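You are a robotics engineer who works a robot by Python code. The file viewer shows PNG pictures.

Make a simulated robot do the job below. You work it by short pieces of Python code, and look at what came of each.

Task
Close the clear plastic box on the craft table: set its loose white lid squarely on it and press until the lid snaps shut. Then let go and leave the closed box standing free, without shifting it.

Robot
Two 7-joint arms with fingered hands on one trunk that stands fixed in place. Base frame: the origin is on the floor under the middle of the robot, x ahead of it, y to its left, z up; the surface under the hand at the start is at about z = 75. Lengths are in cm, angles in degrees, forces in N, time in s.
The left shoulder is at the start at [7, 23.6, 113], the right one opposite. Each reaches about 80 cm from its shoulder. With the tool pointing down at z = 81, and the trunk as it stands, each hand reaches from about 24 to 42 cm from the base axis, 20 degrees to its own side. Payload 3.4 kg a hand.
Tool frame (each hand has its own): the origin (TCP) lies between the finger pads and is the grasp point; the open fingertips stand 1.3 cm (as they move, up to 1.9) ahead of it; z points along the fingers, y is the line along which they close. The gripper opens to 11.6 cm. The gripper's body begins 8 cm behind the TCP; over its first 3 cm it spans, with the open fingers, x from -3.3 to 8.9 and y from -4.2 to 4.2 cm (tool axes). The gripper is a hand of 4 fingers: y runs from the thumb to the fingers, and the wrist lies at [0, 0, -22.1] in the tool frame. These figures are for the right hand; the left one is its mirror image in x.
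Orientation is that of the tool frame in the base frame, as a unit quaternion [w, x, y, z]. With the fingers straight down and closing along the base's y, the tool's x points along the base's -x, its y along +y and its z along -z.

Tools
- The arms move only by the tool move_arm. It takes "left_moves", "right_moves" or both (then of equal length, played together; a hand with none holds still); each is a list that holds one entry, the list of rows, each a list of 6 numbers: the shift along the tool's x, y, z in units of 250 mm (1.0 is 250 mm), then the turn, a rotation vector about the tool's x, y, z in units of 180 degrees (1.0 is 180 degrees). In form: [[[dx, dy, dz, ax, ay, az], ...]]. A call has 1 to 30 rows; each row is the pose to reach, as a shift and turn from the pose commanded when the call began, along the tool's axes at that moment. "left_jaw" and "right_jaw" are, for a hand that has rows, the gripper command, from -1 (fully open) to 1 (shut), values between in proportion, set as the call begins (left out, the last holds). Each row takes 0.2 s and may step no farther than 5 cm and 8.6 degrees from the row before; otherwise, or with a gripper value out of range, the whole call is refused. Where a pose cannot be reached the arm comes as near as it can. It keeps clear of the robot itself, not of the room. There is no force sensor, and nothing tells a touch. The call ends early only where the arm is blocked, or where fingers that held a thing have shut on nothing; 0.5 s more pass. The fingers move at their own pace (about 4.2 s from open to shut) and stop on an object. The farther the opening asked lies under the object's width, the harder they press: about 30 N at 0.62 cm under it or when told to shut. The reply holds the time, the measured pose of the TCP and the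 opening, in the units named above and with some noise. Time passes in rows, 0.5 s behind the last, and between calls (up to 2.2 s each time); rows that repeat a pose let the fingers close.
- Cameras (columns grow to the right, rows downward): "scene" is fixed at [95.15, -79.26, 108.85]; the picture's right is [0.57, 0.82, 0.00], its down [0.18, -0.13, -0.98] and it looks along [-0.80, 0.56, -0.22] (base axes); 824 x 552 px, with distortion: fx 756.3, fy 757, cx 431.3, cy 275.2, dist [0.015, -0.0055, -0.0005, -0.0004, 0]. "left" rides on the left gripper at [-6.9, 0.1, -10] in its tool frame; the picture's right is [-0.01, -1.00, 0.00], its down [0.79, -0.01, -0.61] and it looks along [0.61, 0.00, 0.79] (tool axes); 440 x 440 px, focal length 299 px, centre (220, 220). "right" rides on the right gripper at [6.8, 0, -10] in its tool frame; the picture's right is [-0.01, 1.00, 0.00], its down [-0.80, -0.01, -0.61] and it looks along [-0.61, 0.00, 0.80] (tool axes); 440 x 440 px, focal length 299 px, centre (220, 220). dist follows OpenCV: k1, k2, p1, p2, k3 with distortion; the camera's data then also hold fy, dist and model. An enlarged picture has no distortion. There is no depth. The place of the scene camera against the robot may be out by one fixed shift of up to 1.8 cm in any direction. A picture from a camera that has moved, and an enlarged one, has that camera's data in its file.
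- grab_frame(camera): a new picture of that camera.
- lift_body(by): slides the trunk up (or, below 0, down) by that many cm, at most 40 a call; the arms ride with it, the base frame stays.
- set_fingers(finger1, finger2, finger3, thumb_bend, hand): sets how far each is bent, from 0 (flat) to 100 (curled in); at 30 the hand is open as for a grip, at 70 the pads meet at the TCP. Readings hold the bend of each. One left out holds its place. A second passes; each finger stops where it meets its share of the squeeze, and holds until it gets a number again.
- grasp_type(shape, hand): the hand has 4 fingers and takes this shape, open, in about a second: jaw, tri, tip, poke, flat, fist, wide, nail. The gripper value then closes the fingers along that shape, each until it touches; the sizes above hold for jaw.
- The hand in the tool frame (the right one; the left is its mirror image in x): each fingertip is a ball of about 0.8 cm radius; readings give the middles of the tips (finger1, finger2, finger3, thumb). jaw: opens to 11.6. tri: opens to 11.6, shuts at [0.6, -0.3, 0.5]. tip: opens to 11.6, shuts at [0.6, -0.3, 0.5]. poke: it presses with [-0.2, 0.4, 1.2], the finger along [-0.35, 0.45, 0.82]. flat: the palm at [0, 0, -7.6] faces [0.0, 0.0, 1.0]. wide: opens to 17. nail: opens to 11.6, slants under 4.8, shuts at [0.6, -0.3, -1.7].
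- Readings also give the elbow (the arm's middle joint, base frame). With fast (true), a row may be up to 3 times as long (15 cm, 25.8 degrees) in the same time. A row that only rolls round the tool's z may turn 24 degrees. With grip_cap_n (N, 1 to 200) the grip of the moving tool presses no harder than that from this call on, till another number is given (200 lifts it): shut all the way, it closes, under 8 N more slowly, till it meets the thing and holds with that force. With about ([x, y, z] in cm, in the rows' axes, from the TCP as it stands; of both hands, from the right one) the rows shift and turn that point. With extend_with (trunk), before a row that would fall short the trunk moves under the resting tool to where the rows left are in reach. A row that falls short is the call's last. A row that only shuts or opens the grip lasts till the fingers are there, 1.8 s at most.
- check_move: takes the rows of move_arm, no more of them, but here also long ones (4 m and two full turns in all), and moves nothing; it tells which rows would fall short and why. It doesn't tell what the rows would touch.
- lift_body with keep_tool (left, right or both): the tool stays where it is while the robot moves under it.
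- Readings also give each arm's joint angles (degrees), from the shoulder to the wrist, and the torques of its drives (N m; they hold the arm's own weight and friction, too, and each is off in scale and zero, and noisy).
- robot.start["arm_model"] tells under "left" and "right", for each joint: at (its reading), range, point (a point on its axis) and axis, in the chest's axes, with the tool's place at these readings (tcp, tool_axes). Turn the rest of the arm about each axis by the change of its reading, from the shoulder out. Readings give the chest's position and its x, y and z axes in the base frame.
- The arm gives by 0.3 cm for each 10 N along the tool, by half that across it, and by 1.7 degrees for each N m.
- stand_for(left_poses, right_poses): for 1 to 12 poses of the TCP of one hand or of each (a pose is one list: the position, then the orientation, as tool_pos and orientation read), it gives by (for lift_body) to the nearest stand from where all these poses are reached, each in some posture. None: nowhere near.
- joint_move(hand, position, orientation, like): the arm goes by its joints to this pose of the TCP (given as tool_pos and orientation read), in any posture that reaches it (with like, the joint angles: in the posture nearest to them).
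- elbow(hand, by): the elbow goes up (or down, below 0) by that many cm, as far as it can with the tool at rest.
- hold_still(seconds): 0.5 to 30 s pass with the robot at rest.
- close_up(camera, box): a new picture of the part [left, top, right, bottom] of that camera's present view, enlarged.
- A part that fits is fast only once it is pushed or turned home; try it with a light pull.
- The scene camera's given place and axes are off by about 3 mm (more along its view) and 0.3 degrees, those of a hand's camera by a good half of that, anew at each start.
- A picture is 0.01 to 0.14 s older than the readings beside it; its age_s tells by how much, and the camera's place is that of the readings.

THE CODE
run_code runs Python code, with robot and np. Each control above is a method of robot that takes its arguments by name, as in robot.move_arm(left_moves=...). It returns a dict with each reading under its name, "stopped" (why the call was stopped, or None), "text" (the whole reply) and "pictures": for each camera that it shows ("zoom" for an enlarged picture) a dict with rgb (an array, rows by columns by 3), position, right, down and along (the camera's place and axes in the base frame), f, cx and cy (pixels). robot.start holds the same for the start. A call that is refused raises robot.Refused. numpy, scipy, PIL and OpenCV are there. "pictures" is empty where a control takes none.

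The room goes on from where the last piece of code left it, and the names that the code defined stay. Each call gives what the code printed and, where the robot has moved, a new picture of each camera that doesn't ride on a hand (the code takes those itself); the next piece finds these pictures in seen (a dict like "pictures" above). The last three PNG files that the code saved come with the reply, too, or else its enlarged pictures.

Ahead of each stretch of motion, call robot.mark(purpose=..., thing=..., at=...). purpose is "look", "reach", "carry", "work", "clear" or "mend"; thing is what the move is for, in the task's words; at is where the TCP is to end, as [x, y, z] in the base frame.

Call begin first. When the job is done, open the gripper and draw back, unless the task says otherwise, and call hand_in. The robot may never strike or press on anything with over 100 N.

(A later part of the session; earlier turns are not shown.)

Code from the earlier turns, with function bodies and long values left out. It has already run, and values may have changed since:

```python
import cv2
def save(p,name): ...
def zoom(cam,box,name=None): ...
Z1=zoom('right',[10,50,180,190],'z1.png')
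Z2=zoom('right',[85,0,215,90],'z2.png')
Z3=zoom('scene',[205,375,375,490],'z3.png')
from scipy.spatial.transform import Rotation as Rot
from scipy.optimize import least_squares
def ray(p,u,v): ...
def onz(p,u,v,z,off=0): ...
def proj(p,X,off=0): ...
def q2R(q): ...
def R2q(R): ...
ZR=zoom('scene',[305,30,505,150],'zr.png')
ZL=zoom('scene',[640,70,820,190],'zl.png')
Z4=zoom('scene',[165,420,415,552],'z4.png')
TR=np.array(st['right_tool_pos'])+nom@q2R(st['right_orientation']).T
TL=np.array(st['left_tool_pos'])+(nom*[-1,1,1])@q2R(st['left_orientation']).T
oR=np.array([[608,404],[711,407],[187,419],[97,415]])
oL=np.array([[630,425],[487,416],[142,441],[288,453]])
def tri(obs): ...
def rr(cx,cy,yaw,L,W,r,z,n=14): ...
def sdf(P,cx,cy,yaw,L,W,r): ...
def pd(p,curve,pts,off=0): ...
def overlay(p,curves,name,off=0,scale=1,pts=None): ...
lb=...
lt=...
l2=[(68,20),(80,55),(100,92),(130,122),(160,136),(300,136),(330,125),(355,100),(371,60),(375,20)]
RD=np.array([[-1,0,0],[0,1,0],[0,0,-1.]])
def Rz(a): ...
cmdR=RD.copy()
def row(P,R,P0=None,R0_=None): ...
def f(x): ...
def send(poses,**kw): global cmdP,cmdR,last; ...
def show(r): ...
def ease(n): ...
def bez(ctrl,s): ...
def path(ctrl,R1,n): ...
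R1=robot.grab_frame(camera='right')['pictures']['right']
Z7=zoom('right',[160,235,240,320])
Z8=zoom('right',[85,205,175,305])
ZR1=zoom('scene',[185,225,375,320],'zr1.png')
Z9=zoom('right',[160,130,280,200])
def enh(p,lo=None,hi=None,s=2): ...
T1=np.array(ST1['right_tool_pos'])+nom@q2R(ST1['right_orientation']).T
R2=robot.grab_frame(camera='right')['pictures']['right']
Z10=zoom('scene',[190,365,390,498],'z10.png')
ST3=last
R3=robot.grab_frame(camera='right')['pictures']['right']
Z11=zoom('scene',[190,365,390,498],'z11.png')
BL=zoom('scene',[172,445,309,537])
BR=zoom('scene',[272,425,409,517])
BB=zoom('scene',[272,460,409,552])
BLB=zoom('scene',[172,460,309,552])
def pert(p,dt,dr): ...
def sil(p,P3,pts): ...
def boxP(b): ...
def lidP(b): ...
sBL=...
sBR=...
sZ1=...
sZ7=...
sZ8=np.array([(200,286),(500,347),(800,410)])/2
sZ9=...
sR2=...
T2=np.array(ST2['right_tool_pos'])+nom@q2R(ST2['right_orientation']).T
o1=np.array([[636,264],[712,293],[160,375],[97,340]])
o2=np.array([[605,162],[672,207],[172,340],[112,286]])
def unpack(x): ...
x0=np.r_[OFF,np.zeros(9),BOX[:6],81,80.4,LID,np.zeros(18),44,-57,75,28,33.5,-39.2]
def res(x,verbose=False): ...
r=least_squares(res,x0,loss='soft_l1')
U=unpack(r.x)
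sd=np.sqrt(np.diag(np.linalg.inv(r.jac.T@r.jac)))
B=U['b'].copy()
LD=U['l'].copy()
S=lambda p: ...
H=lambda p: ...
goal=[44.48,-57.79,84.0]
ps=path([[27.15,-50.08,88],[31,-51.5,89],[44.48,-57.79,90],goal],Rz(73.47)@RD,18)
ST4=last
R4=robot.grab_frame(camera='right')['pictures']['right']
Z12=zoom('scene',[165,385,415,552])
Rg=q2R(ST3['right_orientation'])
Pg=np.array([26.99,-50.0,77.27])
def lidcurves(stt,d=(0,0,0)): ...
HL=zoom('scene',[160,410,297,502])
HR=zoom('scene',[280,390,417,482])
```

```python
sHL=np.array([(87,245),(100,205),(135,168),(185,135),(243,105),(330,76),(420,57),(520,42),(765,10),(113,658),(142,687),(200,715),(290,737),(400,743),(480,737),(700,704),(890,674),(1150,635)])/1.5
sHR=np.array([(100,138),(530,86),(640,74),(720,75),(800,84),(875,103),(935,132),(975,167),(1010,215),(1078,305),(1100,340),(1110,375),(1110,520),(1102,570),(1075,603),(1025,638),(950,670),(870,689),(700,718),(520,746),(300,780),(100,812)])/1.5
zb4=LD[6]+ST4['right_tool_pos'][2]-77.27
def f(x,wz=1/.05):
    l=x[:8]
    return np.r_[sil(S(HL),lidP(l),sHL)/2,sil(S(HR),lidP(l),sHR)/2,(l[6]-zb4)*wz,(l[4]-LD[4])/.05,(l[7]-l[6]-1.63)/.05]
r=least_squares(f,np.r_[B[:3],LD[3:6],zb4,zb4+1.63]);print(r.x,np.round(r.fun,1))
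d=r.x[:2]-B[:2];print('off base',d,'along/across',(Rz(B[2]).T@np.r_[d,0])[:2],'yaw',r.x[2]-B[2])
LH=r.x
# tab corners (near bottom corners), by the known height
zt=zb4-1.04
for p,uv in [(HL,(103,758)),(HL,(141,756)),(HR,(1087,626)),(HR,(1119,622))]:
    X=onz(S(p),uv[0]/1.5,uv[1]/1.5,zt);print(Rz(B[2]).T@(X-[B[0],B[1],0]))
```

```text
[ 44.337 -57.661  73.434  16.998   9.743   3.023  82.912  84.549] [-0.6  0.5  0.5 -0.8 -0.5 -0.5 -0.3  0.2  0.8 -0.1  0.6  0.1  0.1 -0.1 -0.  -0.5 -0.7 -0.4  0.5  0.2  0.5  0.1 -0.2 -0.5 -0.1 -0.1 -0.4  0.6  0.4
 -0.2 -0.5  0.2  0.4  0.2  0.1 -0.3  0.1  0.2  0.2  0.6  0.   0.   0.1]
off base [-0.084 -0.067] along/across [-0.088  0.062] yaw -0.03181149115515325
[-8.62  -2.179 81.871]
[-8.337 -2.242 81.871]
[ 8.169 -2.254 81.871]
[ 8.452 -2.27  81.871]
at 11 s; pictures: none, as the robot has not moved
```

```python
AM=robot.start['arm_model']['right']
def jac(s):
    q=np.radians(np.array(s['right_joint angles'])-AM['at']);pts=np.array(AM['point'],float);ax=np.array(AM['axis'],float);t=np.array(AM['tcp'],float)
    for i in range(7):
        R=Rot.from_rotvec(ax[i]*q[i]).as_matrix()
        pts[i+1:]=(pts[i+1:]-pts[i])@R.T+pts[i];ax[i+1:]=ax[i+1:]@R.T;t=R@(t-pts[i])+pts[i]
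    return np.cross(ax,(t-pts)/100),t+s['chest position']
def force(s,s0):
    J,t=jac(s);dt=np.array(s['right_joint torques'])-s0['right_joint torques']
    return np.linalg.lstsq(J,dt,rcond=None)[0]
print(jac(ST4)[1])
send(path([[44.565,-57.725,83.6],[44.565,-57.725,83.0],[44.565,-57.725,81.8]],cmdR,6))
ST5=last;print('F',force(ST5,ST4))
def lidat(z,l=None):
    l=LH if l is None else l
    return [rr(B[0],B[1],B[2],*l[3:6],z),rr(B[0],B[1],B[2],*l[3:6],z+1.43)]
Z13=zoom('scene',[165,385,415,552])
overlay(S(Z13),lidat(ST5['right_tool_pos'][2]-1.23),'z13.png',0,1.5)
```

```text
[ 44.23 -57.54  84.56]
t 12.8 stopped None cmd [ 44.565 -57.725  81.8  ] pos [44.36, -57.63, 82.16] rot err [ 0.137 -0.184 -0.143] w 9.43
  q [35.7, 71.6, -33.0, 68.5, -105.3, 88.0, 5.9] tau [4.15, 7.3, 2.75, 1.07, 0.1, 0.1, 0.07] chest [0.2, -0.13, 112.96] elbow [14.75, -48.88, 106.06]
  tips [[1.91, 5.33, 0.5], [-1.85, 5.41, 0.56], [-1.97, -5.31, 0.55], [1.86, -5.32, 0.49]] bend [38.0, 38.0, 39.0, 38.0]
F [ 0.132  0.352 -5.206]
at 13 s; pictures: scene, z13.png
```

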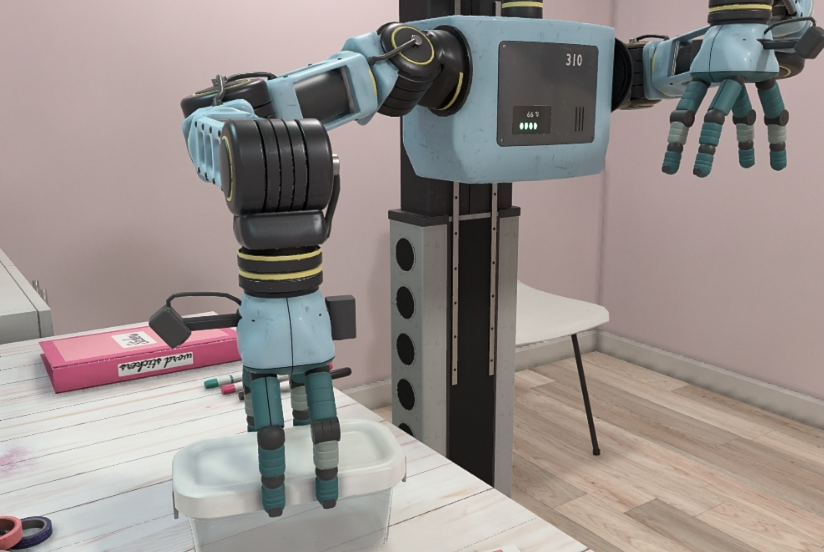

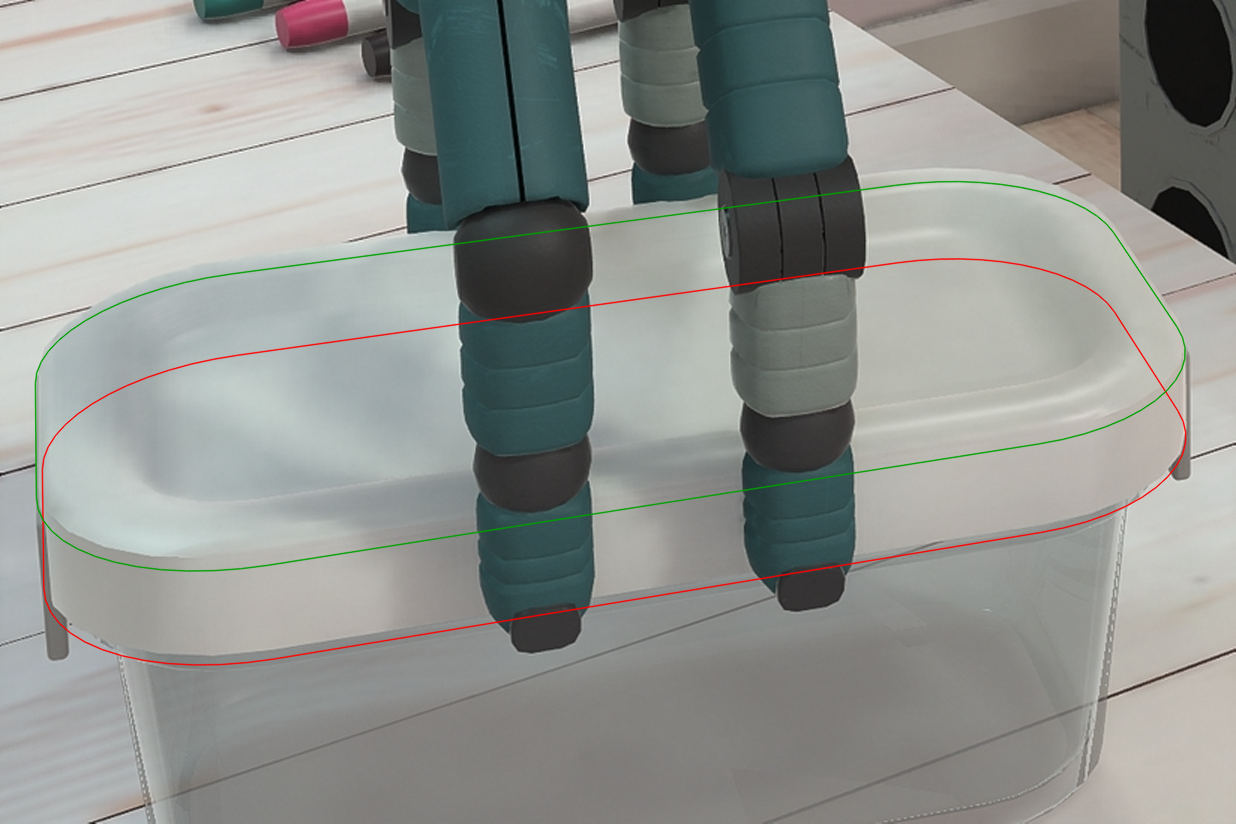

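```python
HL2=zoom('scene',[160,440,297,532]); HR2=zoom('scene',[280,415,417,507])
overlay(enh(HL2,90,220),[],'hl.png',0,1.5);overlay(enh(HR2,90,220),[],'hr.png',0,1.5)
R5=robot.grab_frame(camera='right')['pictures']['right']
save({'rgb':np.hstack([R4['rgb'],R5['rgb']])},'r5.png')
```

```text
at 13 s; pictures: hl.png, hr.png, r5.png
```

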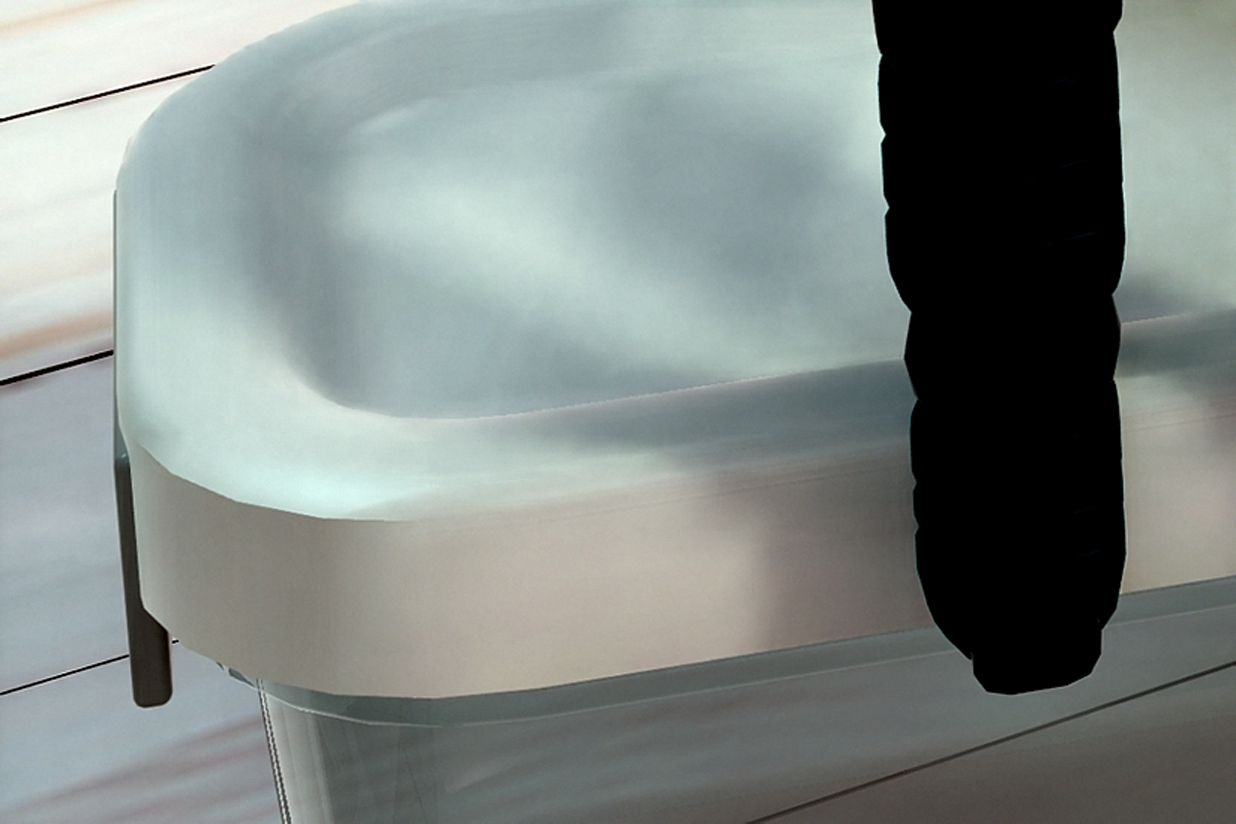

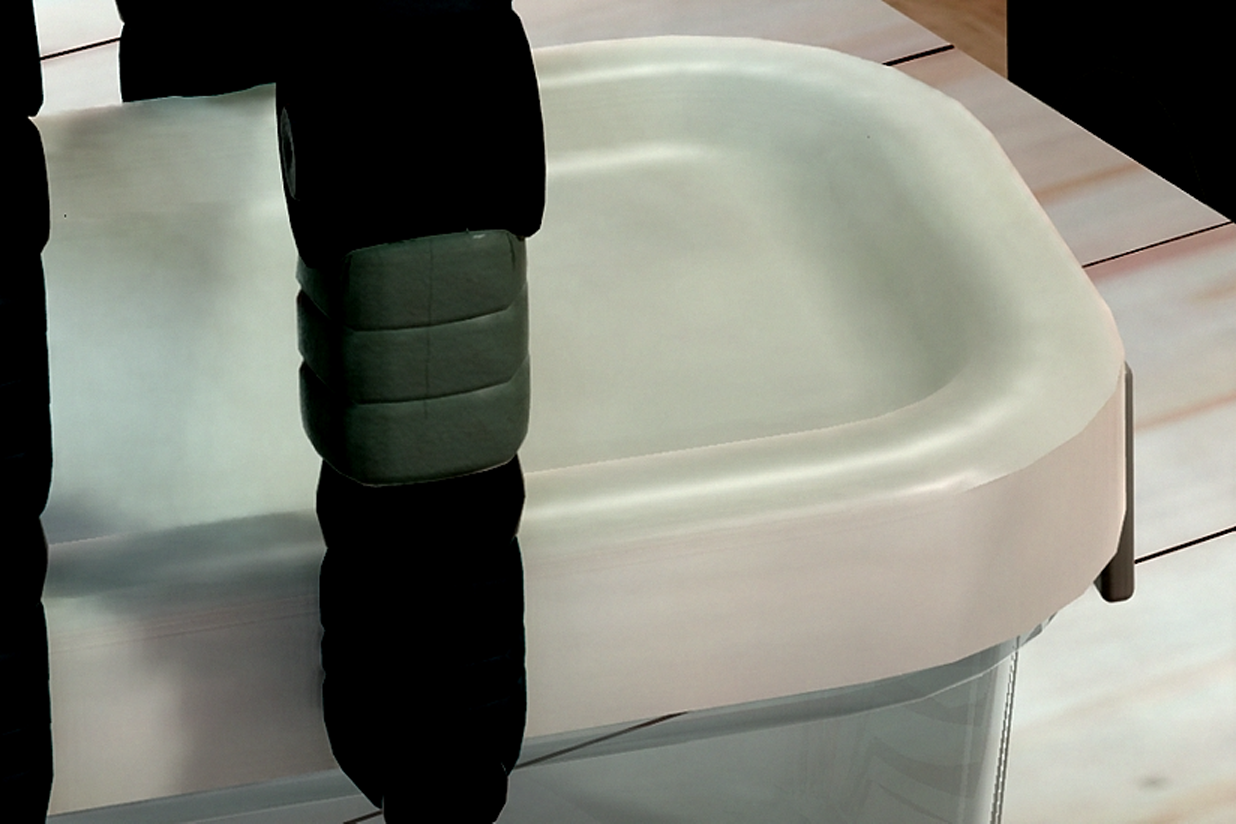

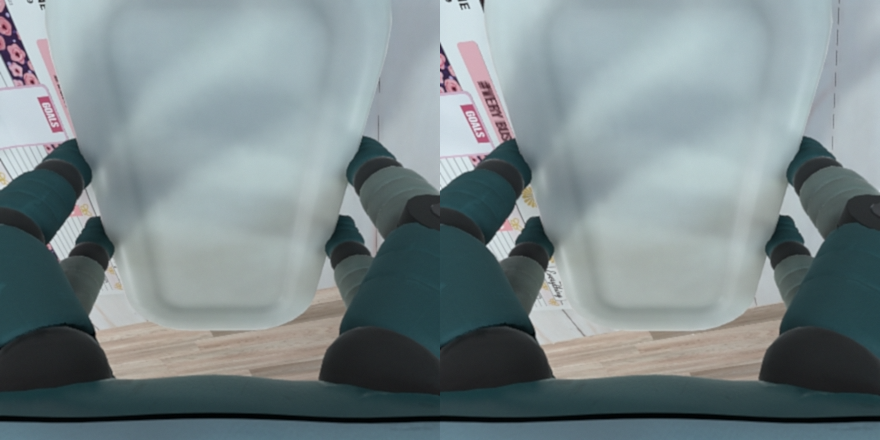

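```python
sHL2=np.array([(118,175),(130,138),(160,104),(213,66),(280,30),(355,2),(145,608),(175,640),(230,670),(320,692),(430,698),(510,692),(700,664),(930,627),(1150,590)])/1.5
sHR2=np.array([(122,102),(545,48),(655,36),(735,37),(815,46),(888,66),(950,97),(990,132),(1028,187),(1085,268),(1115,317),(1126,355),(1126,500),(1118,548),(1090,585),(1040,622),(965,657),(880,677),(700,709),(530,738),(340,770),(100,809)])/1.5
def fitlid(obs,z=None,xy=False):
    def mk(x): return np.r_[x[:3],LH[3:6],x[3],x[3]+LH[7]-LH[6]]
    def f(x):
        o=[sil(S(p),lidP(mk(x)),pts)/2 for p,pts in obs]
        if z is not None: o.append([(x[3]-z)/.02])
        if xy: o.append((x[:2]-B[:2])/.02)
        return np.concatenate(o)
    r=least_squares(f,np.r_[B[:3],81]);d=r.x[:2]-B[:2]
    print(r.x,'along/across',(Rz(B[2]).T@np.r_[d,0])[:2],'yaw',round(r.x[2]-B[2],2),'rms',r.fun.std().round(2));return r.x
fitlid([(HL2,sHL2),(HR2,sHR2)]);fitlid([(HL2,sHL2),(HR2,sHR2)],z=81.05);fitlid([(HL2,sHL2),(HR2,sHR2)],xy=True)
def edges(p,rows=(20,40,60,80,100)):
    a=cv2.GaussianBlur(np.array(p['rgb']).astype(np.float32),(0,0),.8)
    out=[]
    for v in rows:
        g=np.abs(np.diff(a[v],axis=0)).sum(1);out.append((35+g[35:80].argmax(),360+g[360:400].argmax()))
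    return np.array(out).T
print(edges(R3),edges(R4),edges(R5),sep='\n')
im=np.vstack([np.hstack([p['rgb'][0:70,25:95],p['rgb'][0:70,350:420]]) for p in (R3,R4,R5)])
save({'rgb':cv2.resize(im,None,fx=5,fy=5,interpolation=cv2.INTER_CUBIC)},'e.png')
```

```text
[ 44.446 -57.592  73.513  81.071] along/across [ 0.009 -0.024] yaw 0.05 rms 0.4
[ 44.428 -57.583  73.522  81.06 ] along/across [ 0.013 -0.004] yaw 0.06 rms 0.39
[ 44.43  -57.585  73.517  81.062] along/across [ 0.011 -0.006] yaw 0.05 rms 0.39
[[ 44  47  51  57  64]
 [391 388 384 376 381]]
[[ 44  36  43  57  37]
 [391 388 384 378 372]]
[[ 43  47  43  51  44]
 [399 398 394 393 395]]
at 13 s; pictures: e.png
```

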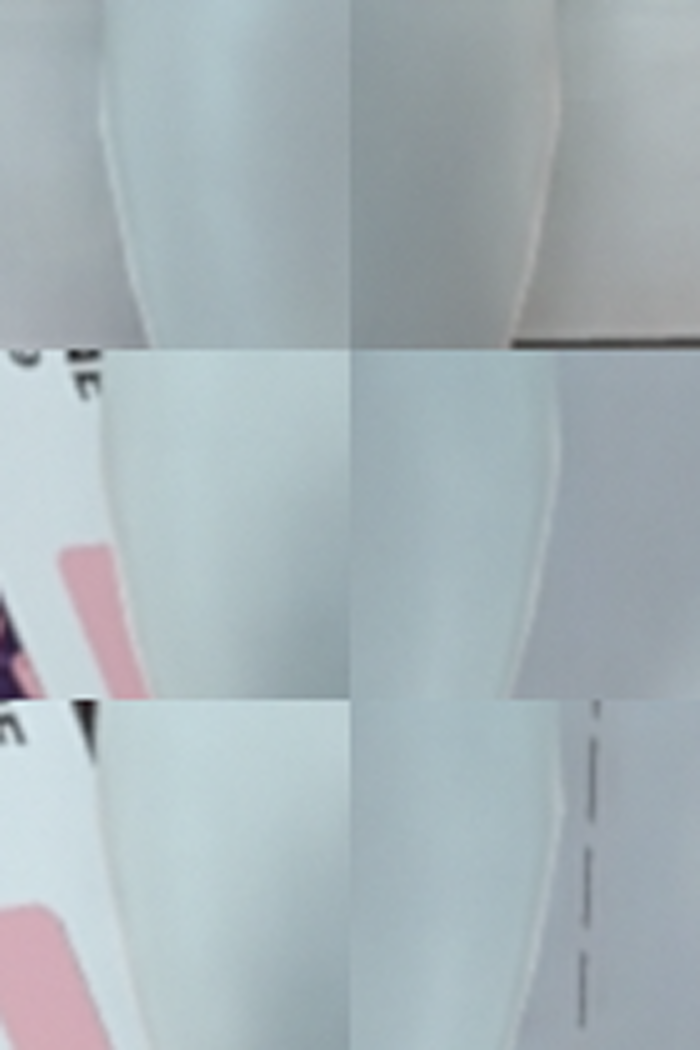

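```python
robot.mark(purpose='work',thing='white lid',at=[44.4,-57.65,81.2])
send(path([[44.565,-57.725,80.8]],cmdR,6))
ST6=last;print('F',force(ST6,ST4))
Z14=zoom('scene',[165,385,415,552])
overlay(S(Z14),lidat(81.06),'z14.png',0,1.5)
R6=robot.grab_frame(camera='right')['pictures']['right']
save({'rgb':np.hstack([R5['rgb'],R6['rgb']])},'r6.png')
```

```text
t 14.3 stopped None cmd [ 44.565 -57.725  80.8  ] pos [44.37, -57.65, 82.04] rot err [ 0.023  0.16  -0.143] w 9.34
  q [36.7, 70.4, -33.4, 66.7, -106.1, 88.4, 5.0] tau [-1.22, 1.73, -1.87, 0.08, 0.25, 0.04, 0.07] chest [-0.05, 0.18, 113.04] elbow [15.11, -48.97, 105.76]
  tips [[1.91, 5.33, 0.5], [-1.85, 5.41, 0.56], [-1.97, -5.31, 0.55], [1.86, -5.32, 0.49]] bend [38.0, 38.0, 39.0, 38.0]
F [  1.694   1.659 -21.674]
at 14 s; pictures: scene, z14.png, r6.png
```

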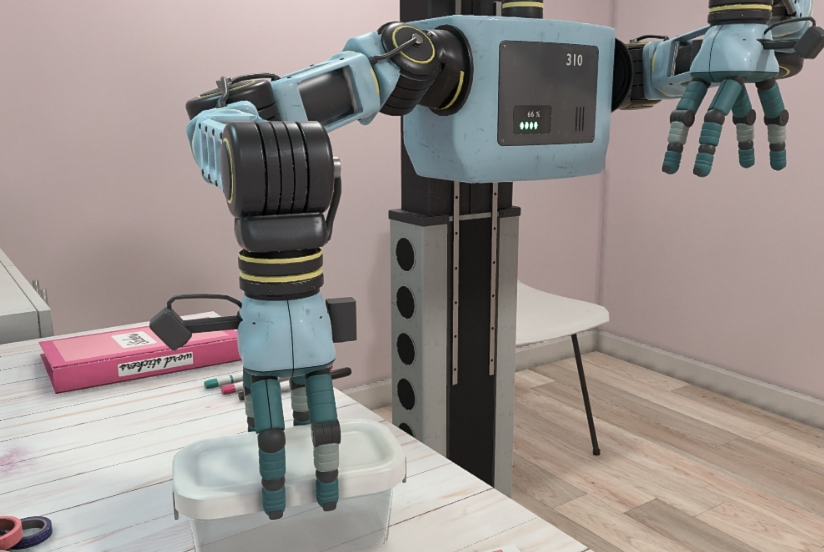

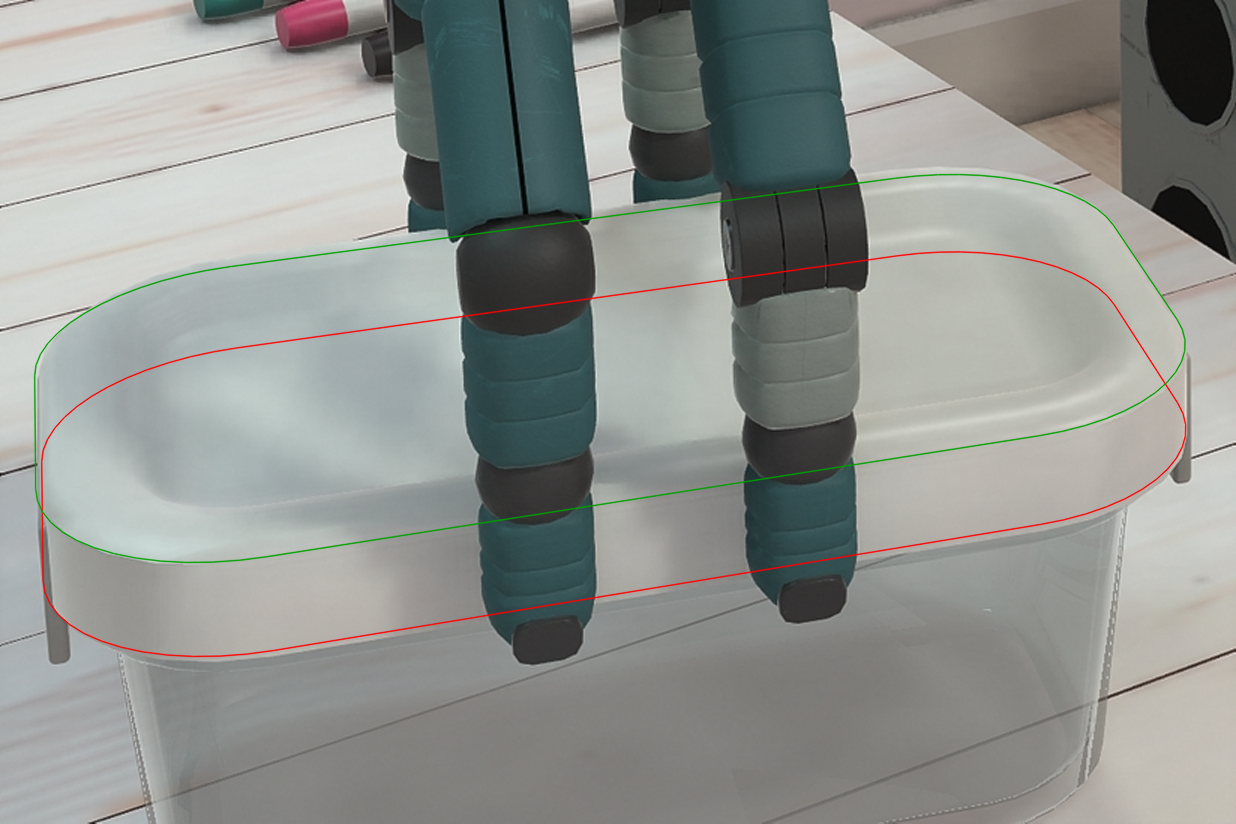

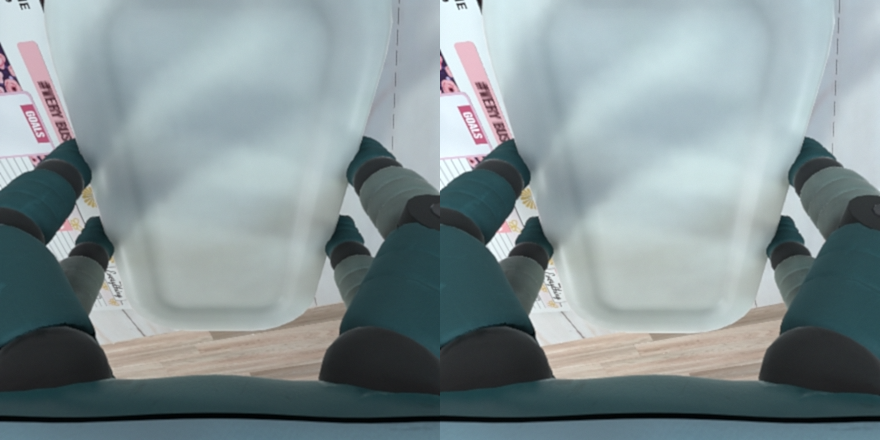

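```python
HL3=zoom('scene',[160,440,297,532]); HR3=zoom('scene',[280,415,417,507])
overlay(enh(HL3,90,220),[],'hl.png',0,1.5,pts=sHL2);overlay(enh(HR3,90,220),[],'hr.png',0,1.5,pts=sHR2)
print(ST4['chest axes'],ST5['chest axes'],ST6['chest axes'],sep='\n')
```

```text
[[1.0, 0.0, -0.0027], [0.0, 1.0, 0.0023], [0.0027, -0.0023, 1.0]]
[[1.0, 0.0, -0.0023], [0.0, 1.0, 0.0014], [0.0023, -0.0014, 1.0]]
[[1.0, 0.0001, -0.0005], [-0.0001, 1.0, -0.001], [0.0005, 0.001, 1.0]]
at 14 s; pictures: hl.png, hr.png
```

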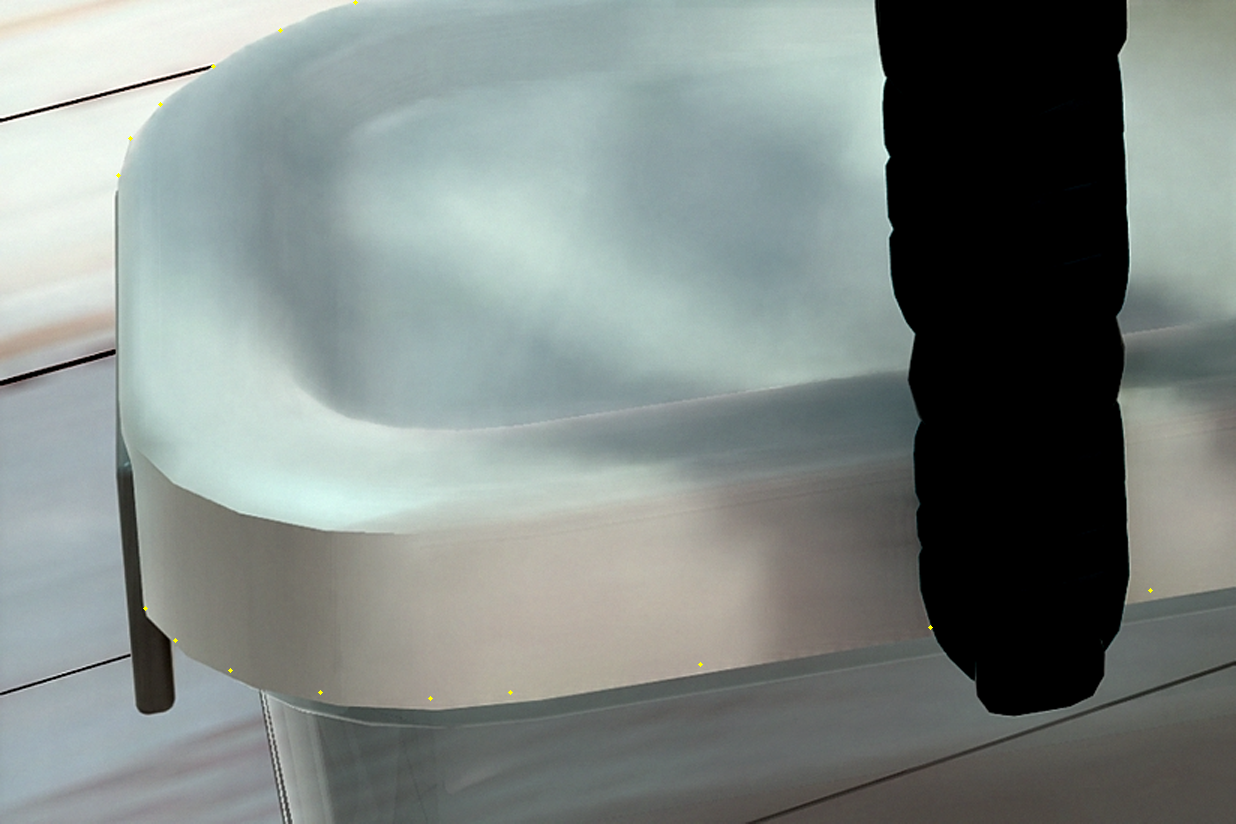

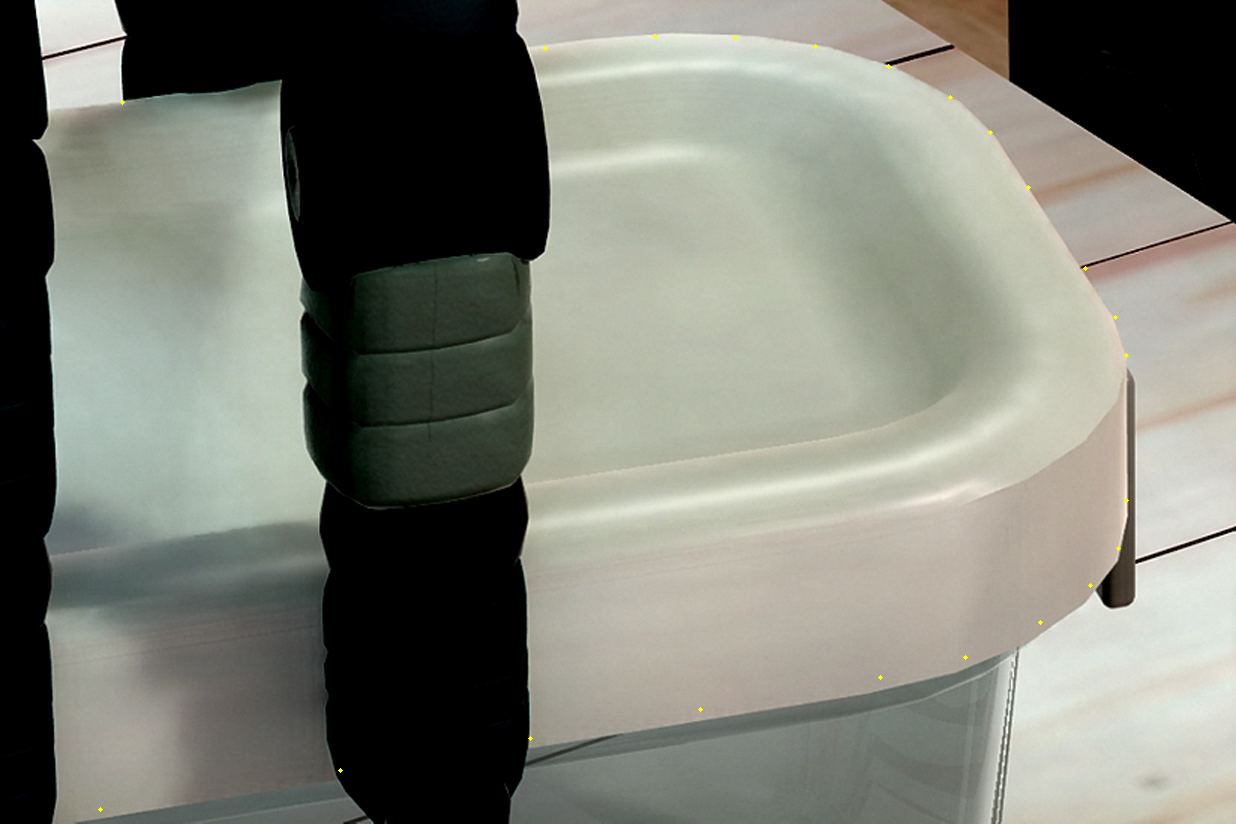

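```python
robot.mark(purpose='work',thing='white lid',at=[44.4,-57.65,81.2])
send(path([[44.53,-57.725,79.8]],cmdR,6),right_jaw=1,grip_cap_n=35)
ST7=last;print('F',force(ST7,ST4),ST7['chest axes'])
Z15=zoom('scene',[165,385,415,552])
overlay(S(Z15),lidat(81.06),'z15.png',0,1.5)
HL4=zoom('scene',[160,440,297,532]); HR4=zoom('scene',[280,415,417,507])
overlay(enh(HL4,90,220),[],'hl.png',0,1.5,pts=sHL2);overlay(enh(HR4,90,220),[],'hr.png',0,1.5,pts=sHR2)
```

```text
t 15.6 stopped None cmd [ 44.53  -57.725  79.8  ] pos [44.48, -57.58, 81.89] rot err [ 0.138  0.389 -0.143] w 9.12
  q [37.2, 69.6, -33.7, 65.4, -106.5, 88.5, 4.3] tau [-6.31, -3.61, -5.86, -0.89, 0.92, 0.45, 0.09] chest [-0.11, 0.25, 113.09] elbow [15.7, -48.72, 105.64]
  tips [[1.95, 5.29, 0.53], [-1.96, 5.26, 0.51], [-1.97, -5.31, 0.55], [1.9, -5.34, 0.46]] bend [39.0, 39.0, 39.0, 39.0]
F [  1.355   4.643 -35.659] [[1.0, 0.0001, 0.0007], [-0.0001, 1.0, -0.003], [-0.0007, 0.003, 1.0]]
at 16 s; pictures: scene, z15.png, hl.png, hr.png
```

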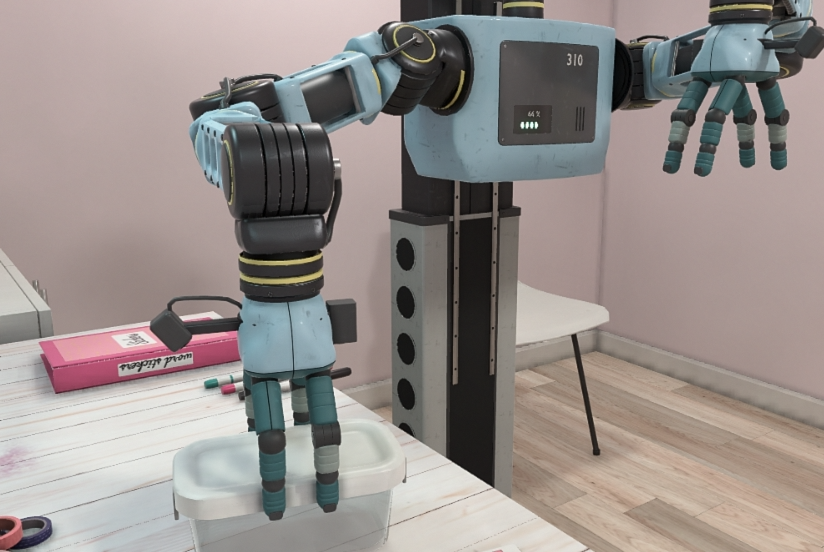

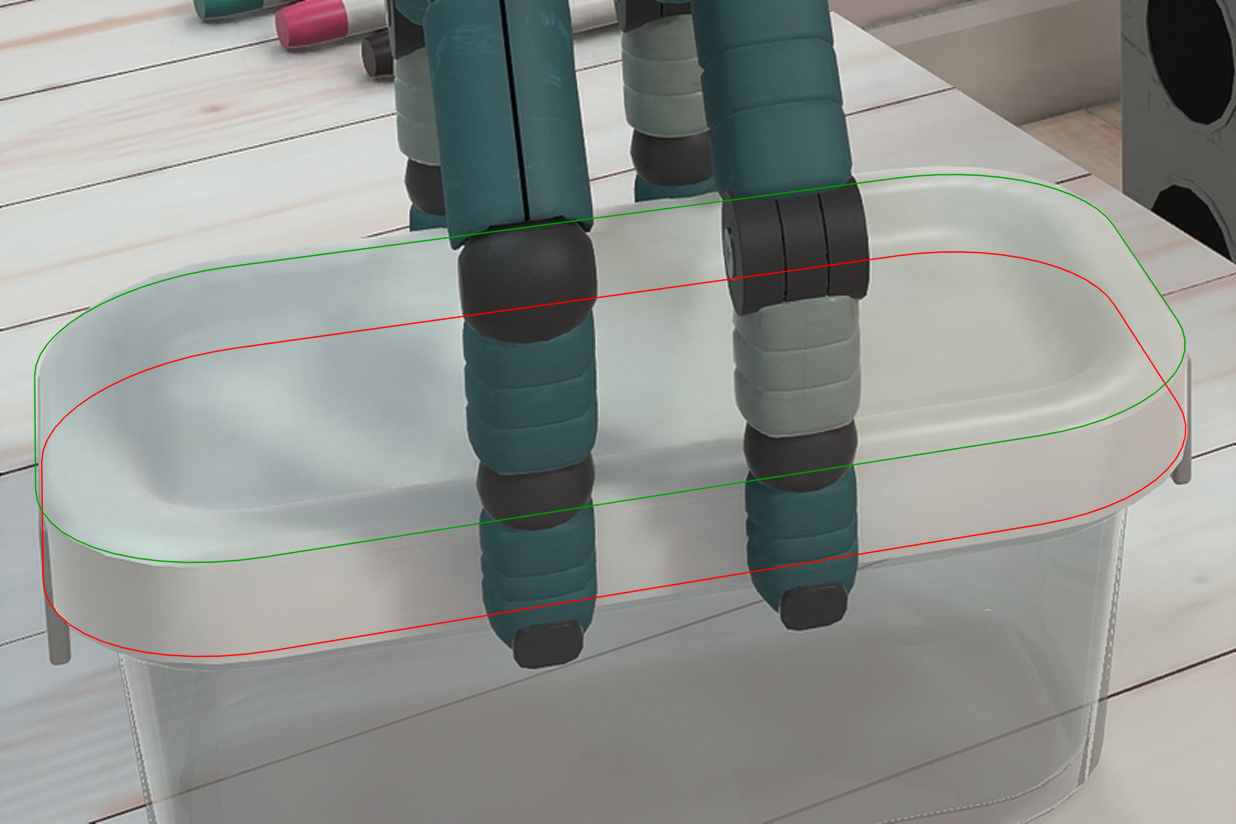

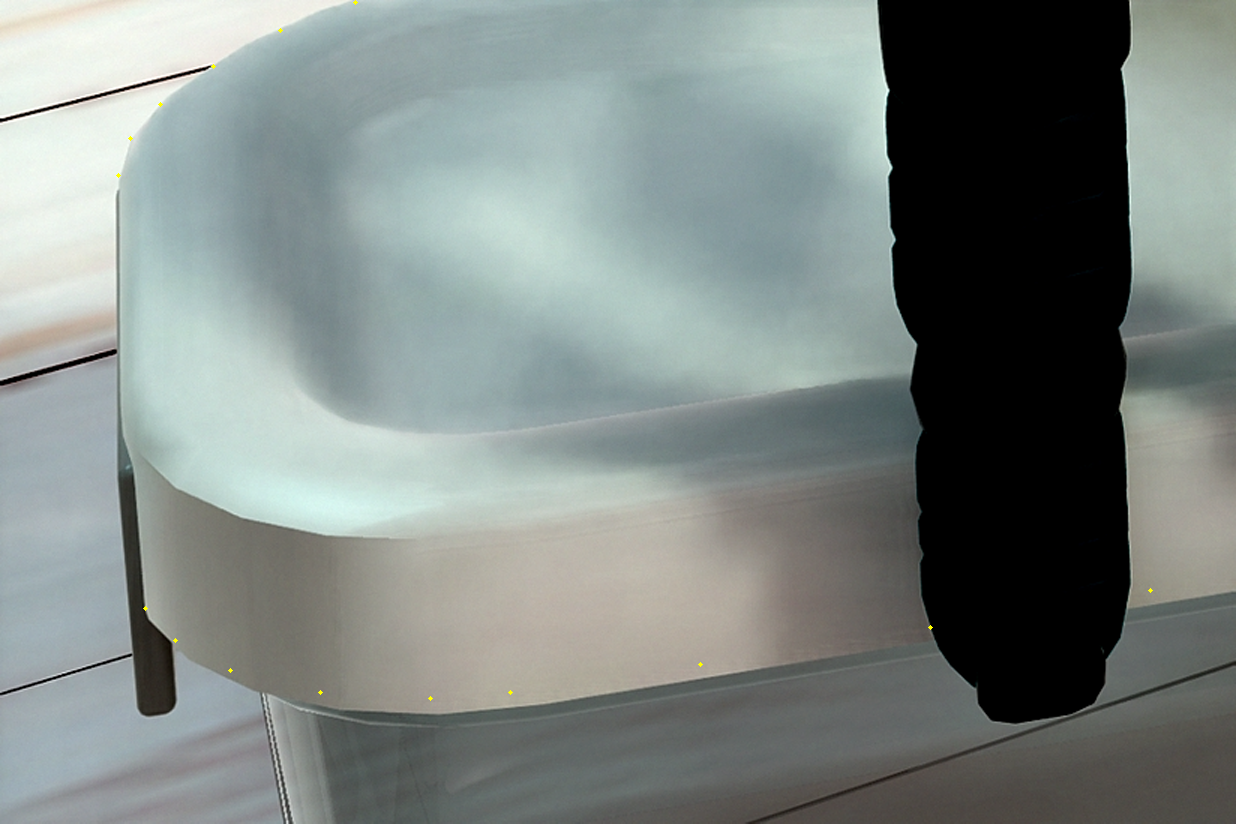

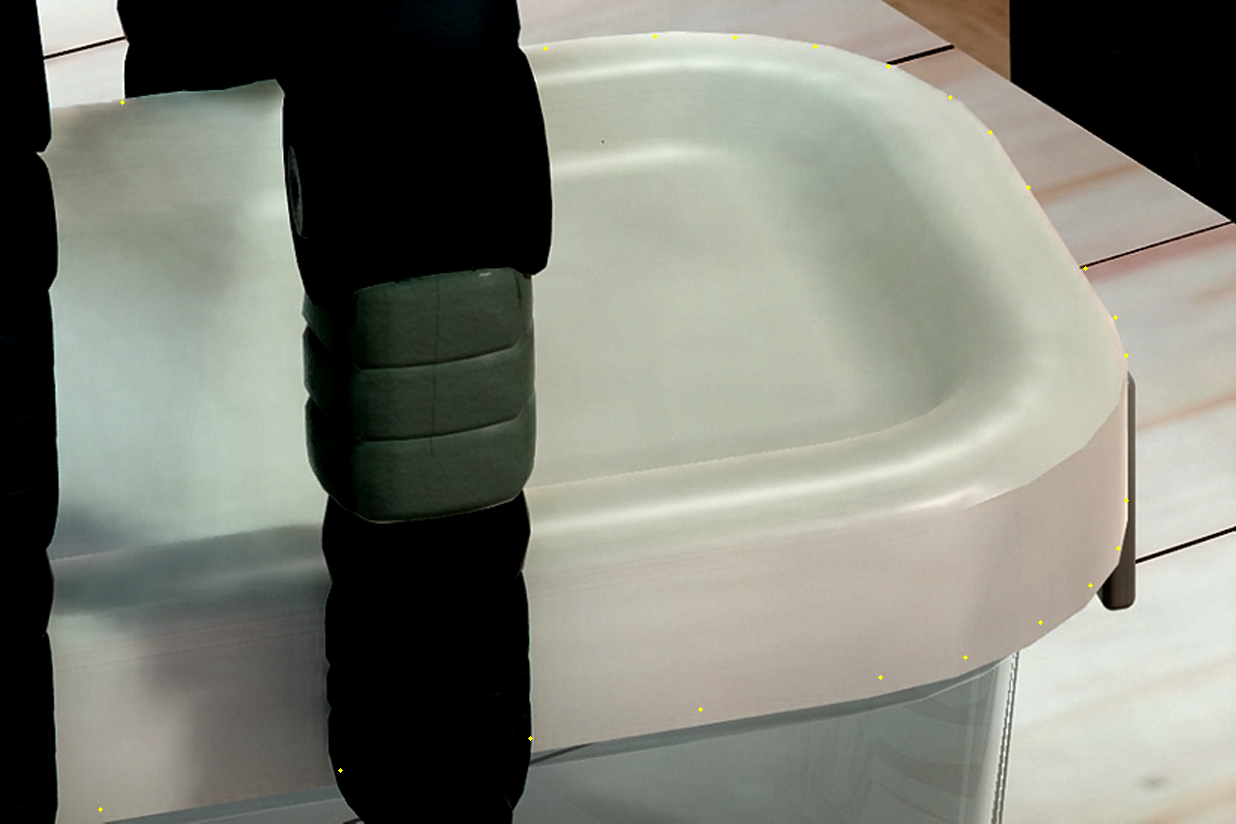

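```python
def jac6(s):
    q=np.radians(np.array(s['right_joint angles'])-AM['at']);pts=np.array(AM['point'],float);ax=np.array(AM['axis'],float);t=np.array(AM['tcp'],float)
    for i in range(7):
        R=Rot.from_rotvec(ax[i]*q[i]).as_matrix()
        pts[i+1:]=(pts[i+1:]-pts[i])@R.T+pts[i];ax[i+1:]=ax[i+1:]@R.T;t=R@(t-pts[i])+pts[i]
    return np.c_[np.cross(ax,(t-pts)/100),ax]
for s in (ST5,ST6,ST7):
    J=jac6(s);dt=np.array(s['right_joint torques'])-ST4['right_joint torques'];w=1/np.array([.5,.5,.4,.3,.1,.1,.05])
    x=np.linalg.lstsq(J*w[:,None],dt*w,rcond=None)[0];print(Rz(B[2]).T@x[:3],Rz(B[2]).T@x[3:],J@x-dt)
print(J)
sHL4=np.array([(120,175),(133,138),(163,103),(212,66),(280,28),(350,2),(148,619),(180,650),(235,684),(322,709),(435,715),(515,709),(700,682),(932,644),(1150,606)])/1.5
sHR4=np.array([(126,98),(548,43),(655,31),(735,33),(815,43),(888,63),(952,95),(992,132),(1030,187),(1087,268),(1117,320),(1128,360),(1128,508),(1120,558),(1090,600),(1040,638),(965,673),(880,694),(700,726),(535,753),(350,785),(125,821)])/1.5
def fit6(obs,fix=None):
    P0=lidP(np.r_[0,0,0,LH[3:6],0,LH[7]-LH[6]])
    def f(x):
        P=(P0@Rot.from_rotvec(np.radians(x[3:])).as_matrix().T+x[:3])@Rz(B[2]).T+[B[0],B[1],0]
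        o=[sil(S(p),P,pts) for p,pts in obs]
        if fix is not None:o.append([(x[1]-fix)/.01])
        return np.concatenate(o)
    r=least_squares(f,[0,0,81,0,0,0]);print(r.x,r.fun.std().round(2),np.sqrt(np.diag(np.linalg.inv(r.jac.T@r.jac))));return r.x
for ob in ([(HL,sHL),(HR,sHR)],[(HL2,sHL2),(HR2,sHR2)],[(HL4,sHL4),(HR4,sHR4)]): fit6(ob);fit6(ob,0)
BB2=zoom('scene',[272,460,409,552]); BLB2=zoom('scene',[172,460,309,552])
save({'rgb':np.vstack([np.hstack([enh(p,90,220)['rgb'][150:,:500],enh(q,90,220)['rgb'][150:,324:]]) for p,q in ((BLB,BB),(BLB2,BB2))])},'cmp.png')
R7=robot.grab_frame(camera='right')['pictures']['right']
save({'rgb':np.hstack([R5['rgb'],R7['rgb']])},'r7.png')
```

```text
[ 0.084 -1.771 -5.219] [ 0.464 -0.069 -0.019] [-0.127 -0.062  0.142 -0.    -0.004  0.003 -0.   ]
[  1.222  -7.898 -21.503] [ 1.781  0.023 -0.017] [-0.233 -0.119  0.27  -0.    -0.008  0.005 -0.   ]
[  2.415 -12.472 -35.567] [ 3.299 -0.375 -0.028] [-0.258 -0.135  0.306 -0.    -0.01   0.006 -0.   ]
[[ 0.313  0.001  0.375  0.    -1.     0.002]
 [-0.207 -0.476  0.272 -0.795 -0.001 -0.607]
 [ 0.199 -0.037  0.279  0.211 -0.938 -0.275]
 [ 0.156  0.269  0.086 -0.032 -0.288  0.957]
 [ 0.047  0.216  0.001  0.976 -0.214 -0.032]
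 [-0.216  0.048  0.001  0.215  0.977  0.004]
 [-0.    -0.    -0.    -0.005  0.006 -1.   ]]
[-0.089  0.06  82.913 -0.007 -0.012 -0.064] 0.82 [0.006 0.027 0.012 0.049 0.047 0.15 ]
[-0.097  0.007 82.937 -0.072 -0.001 -0.043] 0.87 [0.004 0.009 0.005 0.038 0.047 0.149]
[ 0.015  0.01  81.056  0.111  0.027  0.103] 0.74 [0.006 0.026 0.013 0.056 0.05  0.148]
[ 0.014  0.001 81.06   0.099  0.029  0.106] 0.74 [0.004 0.009 0.005 0.043 0.049 0.148]
[ 0.04   0.013 81.012  1.322  0.004  0.165] 0.83 [0.005 0.026 0.012 0.056 0.048 0.133]
[ 0.039  0.002 81.017  1.306  0.008  0.176] 0.82 [0.004 0.009 0.005 0.044 0.047 0.131]
at 16 s; pictures: cmp.png, r7.png
```

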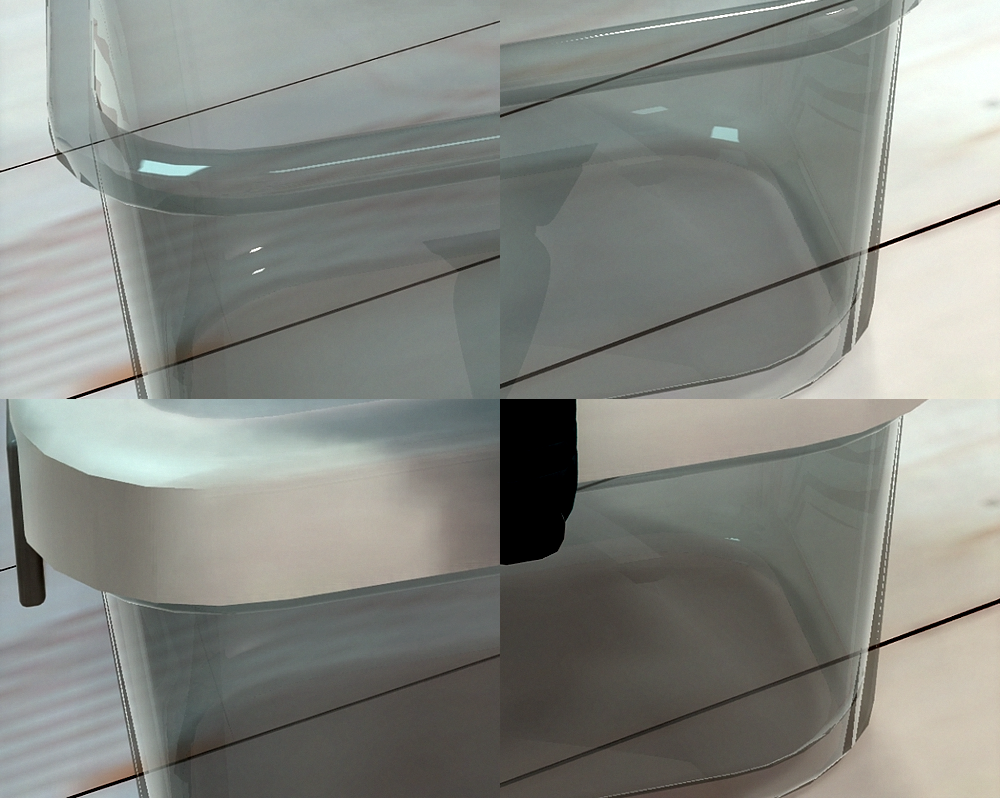

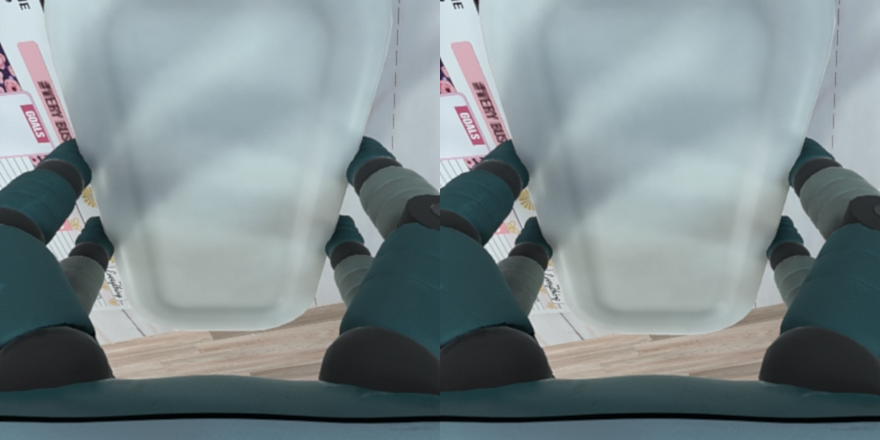

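```python
ZA=zoom('right',[0,20,120,140]); ZB=zoom('right',[320,20,440,140])
overlay(ZA,[],'a.png',0,2);overlay(enh(ZB,120,220),[],'b.png',0,2)
overlay(enh(Z8,90,240),[],'c.png',0,3)
for p in (ZA,ZB): print({k:v for k,v in p.items() if k!='rgb'})
```

```text
{'position': array([ 42.5 , -64.2 ,  92.02]), 'right': array([-0.955,  0.295,  0.006]), 'down': array([0.238, 0.757, 0.608]), 'along': array([ 0.175,  0.582, -0.794]), 'f': 1095.7, 'cx': 806.7, 'cy': 733.3, 'age_s': 0.022}
{'position': array([ 42.5 , -64.2 ,  92.02]), 'right': array([-0.955,  0.295,  0.006]), 'down': array([0.238, 0.757, 0.608]), 'along': array([ 0.175,  0.582, -0.794]), 'f': 1095.7, 'cx': -366.7, 'cy': 733.3, 'age_s': 0.022}
at 16 s; pictures: a.png, b.png, c.png
```

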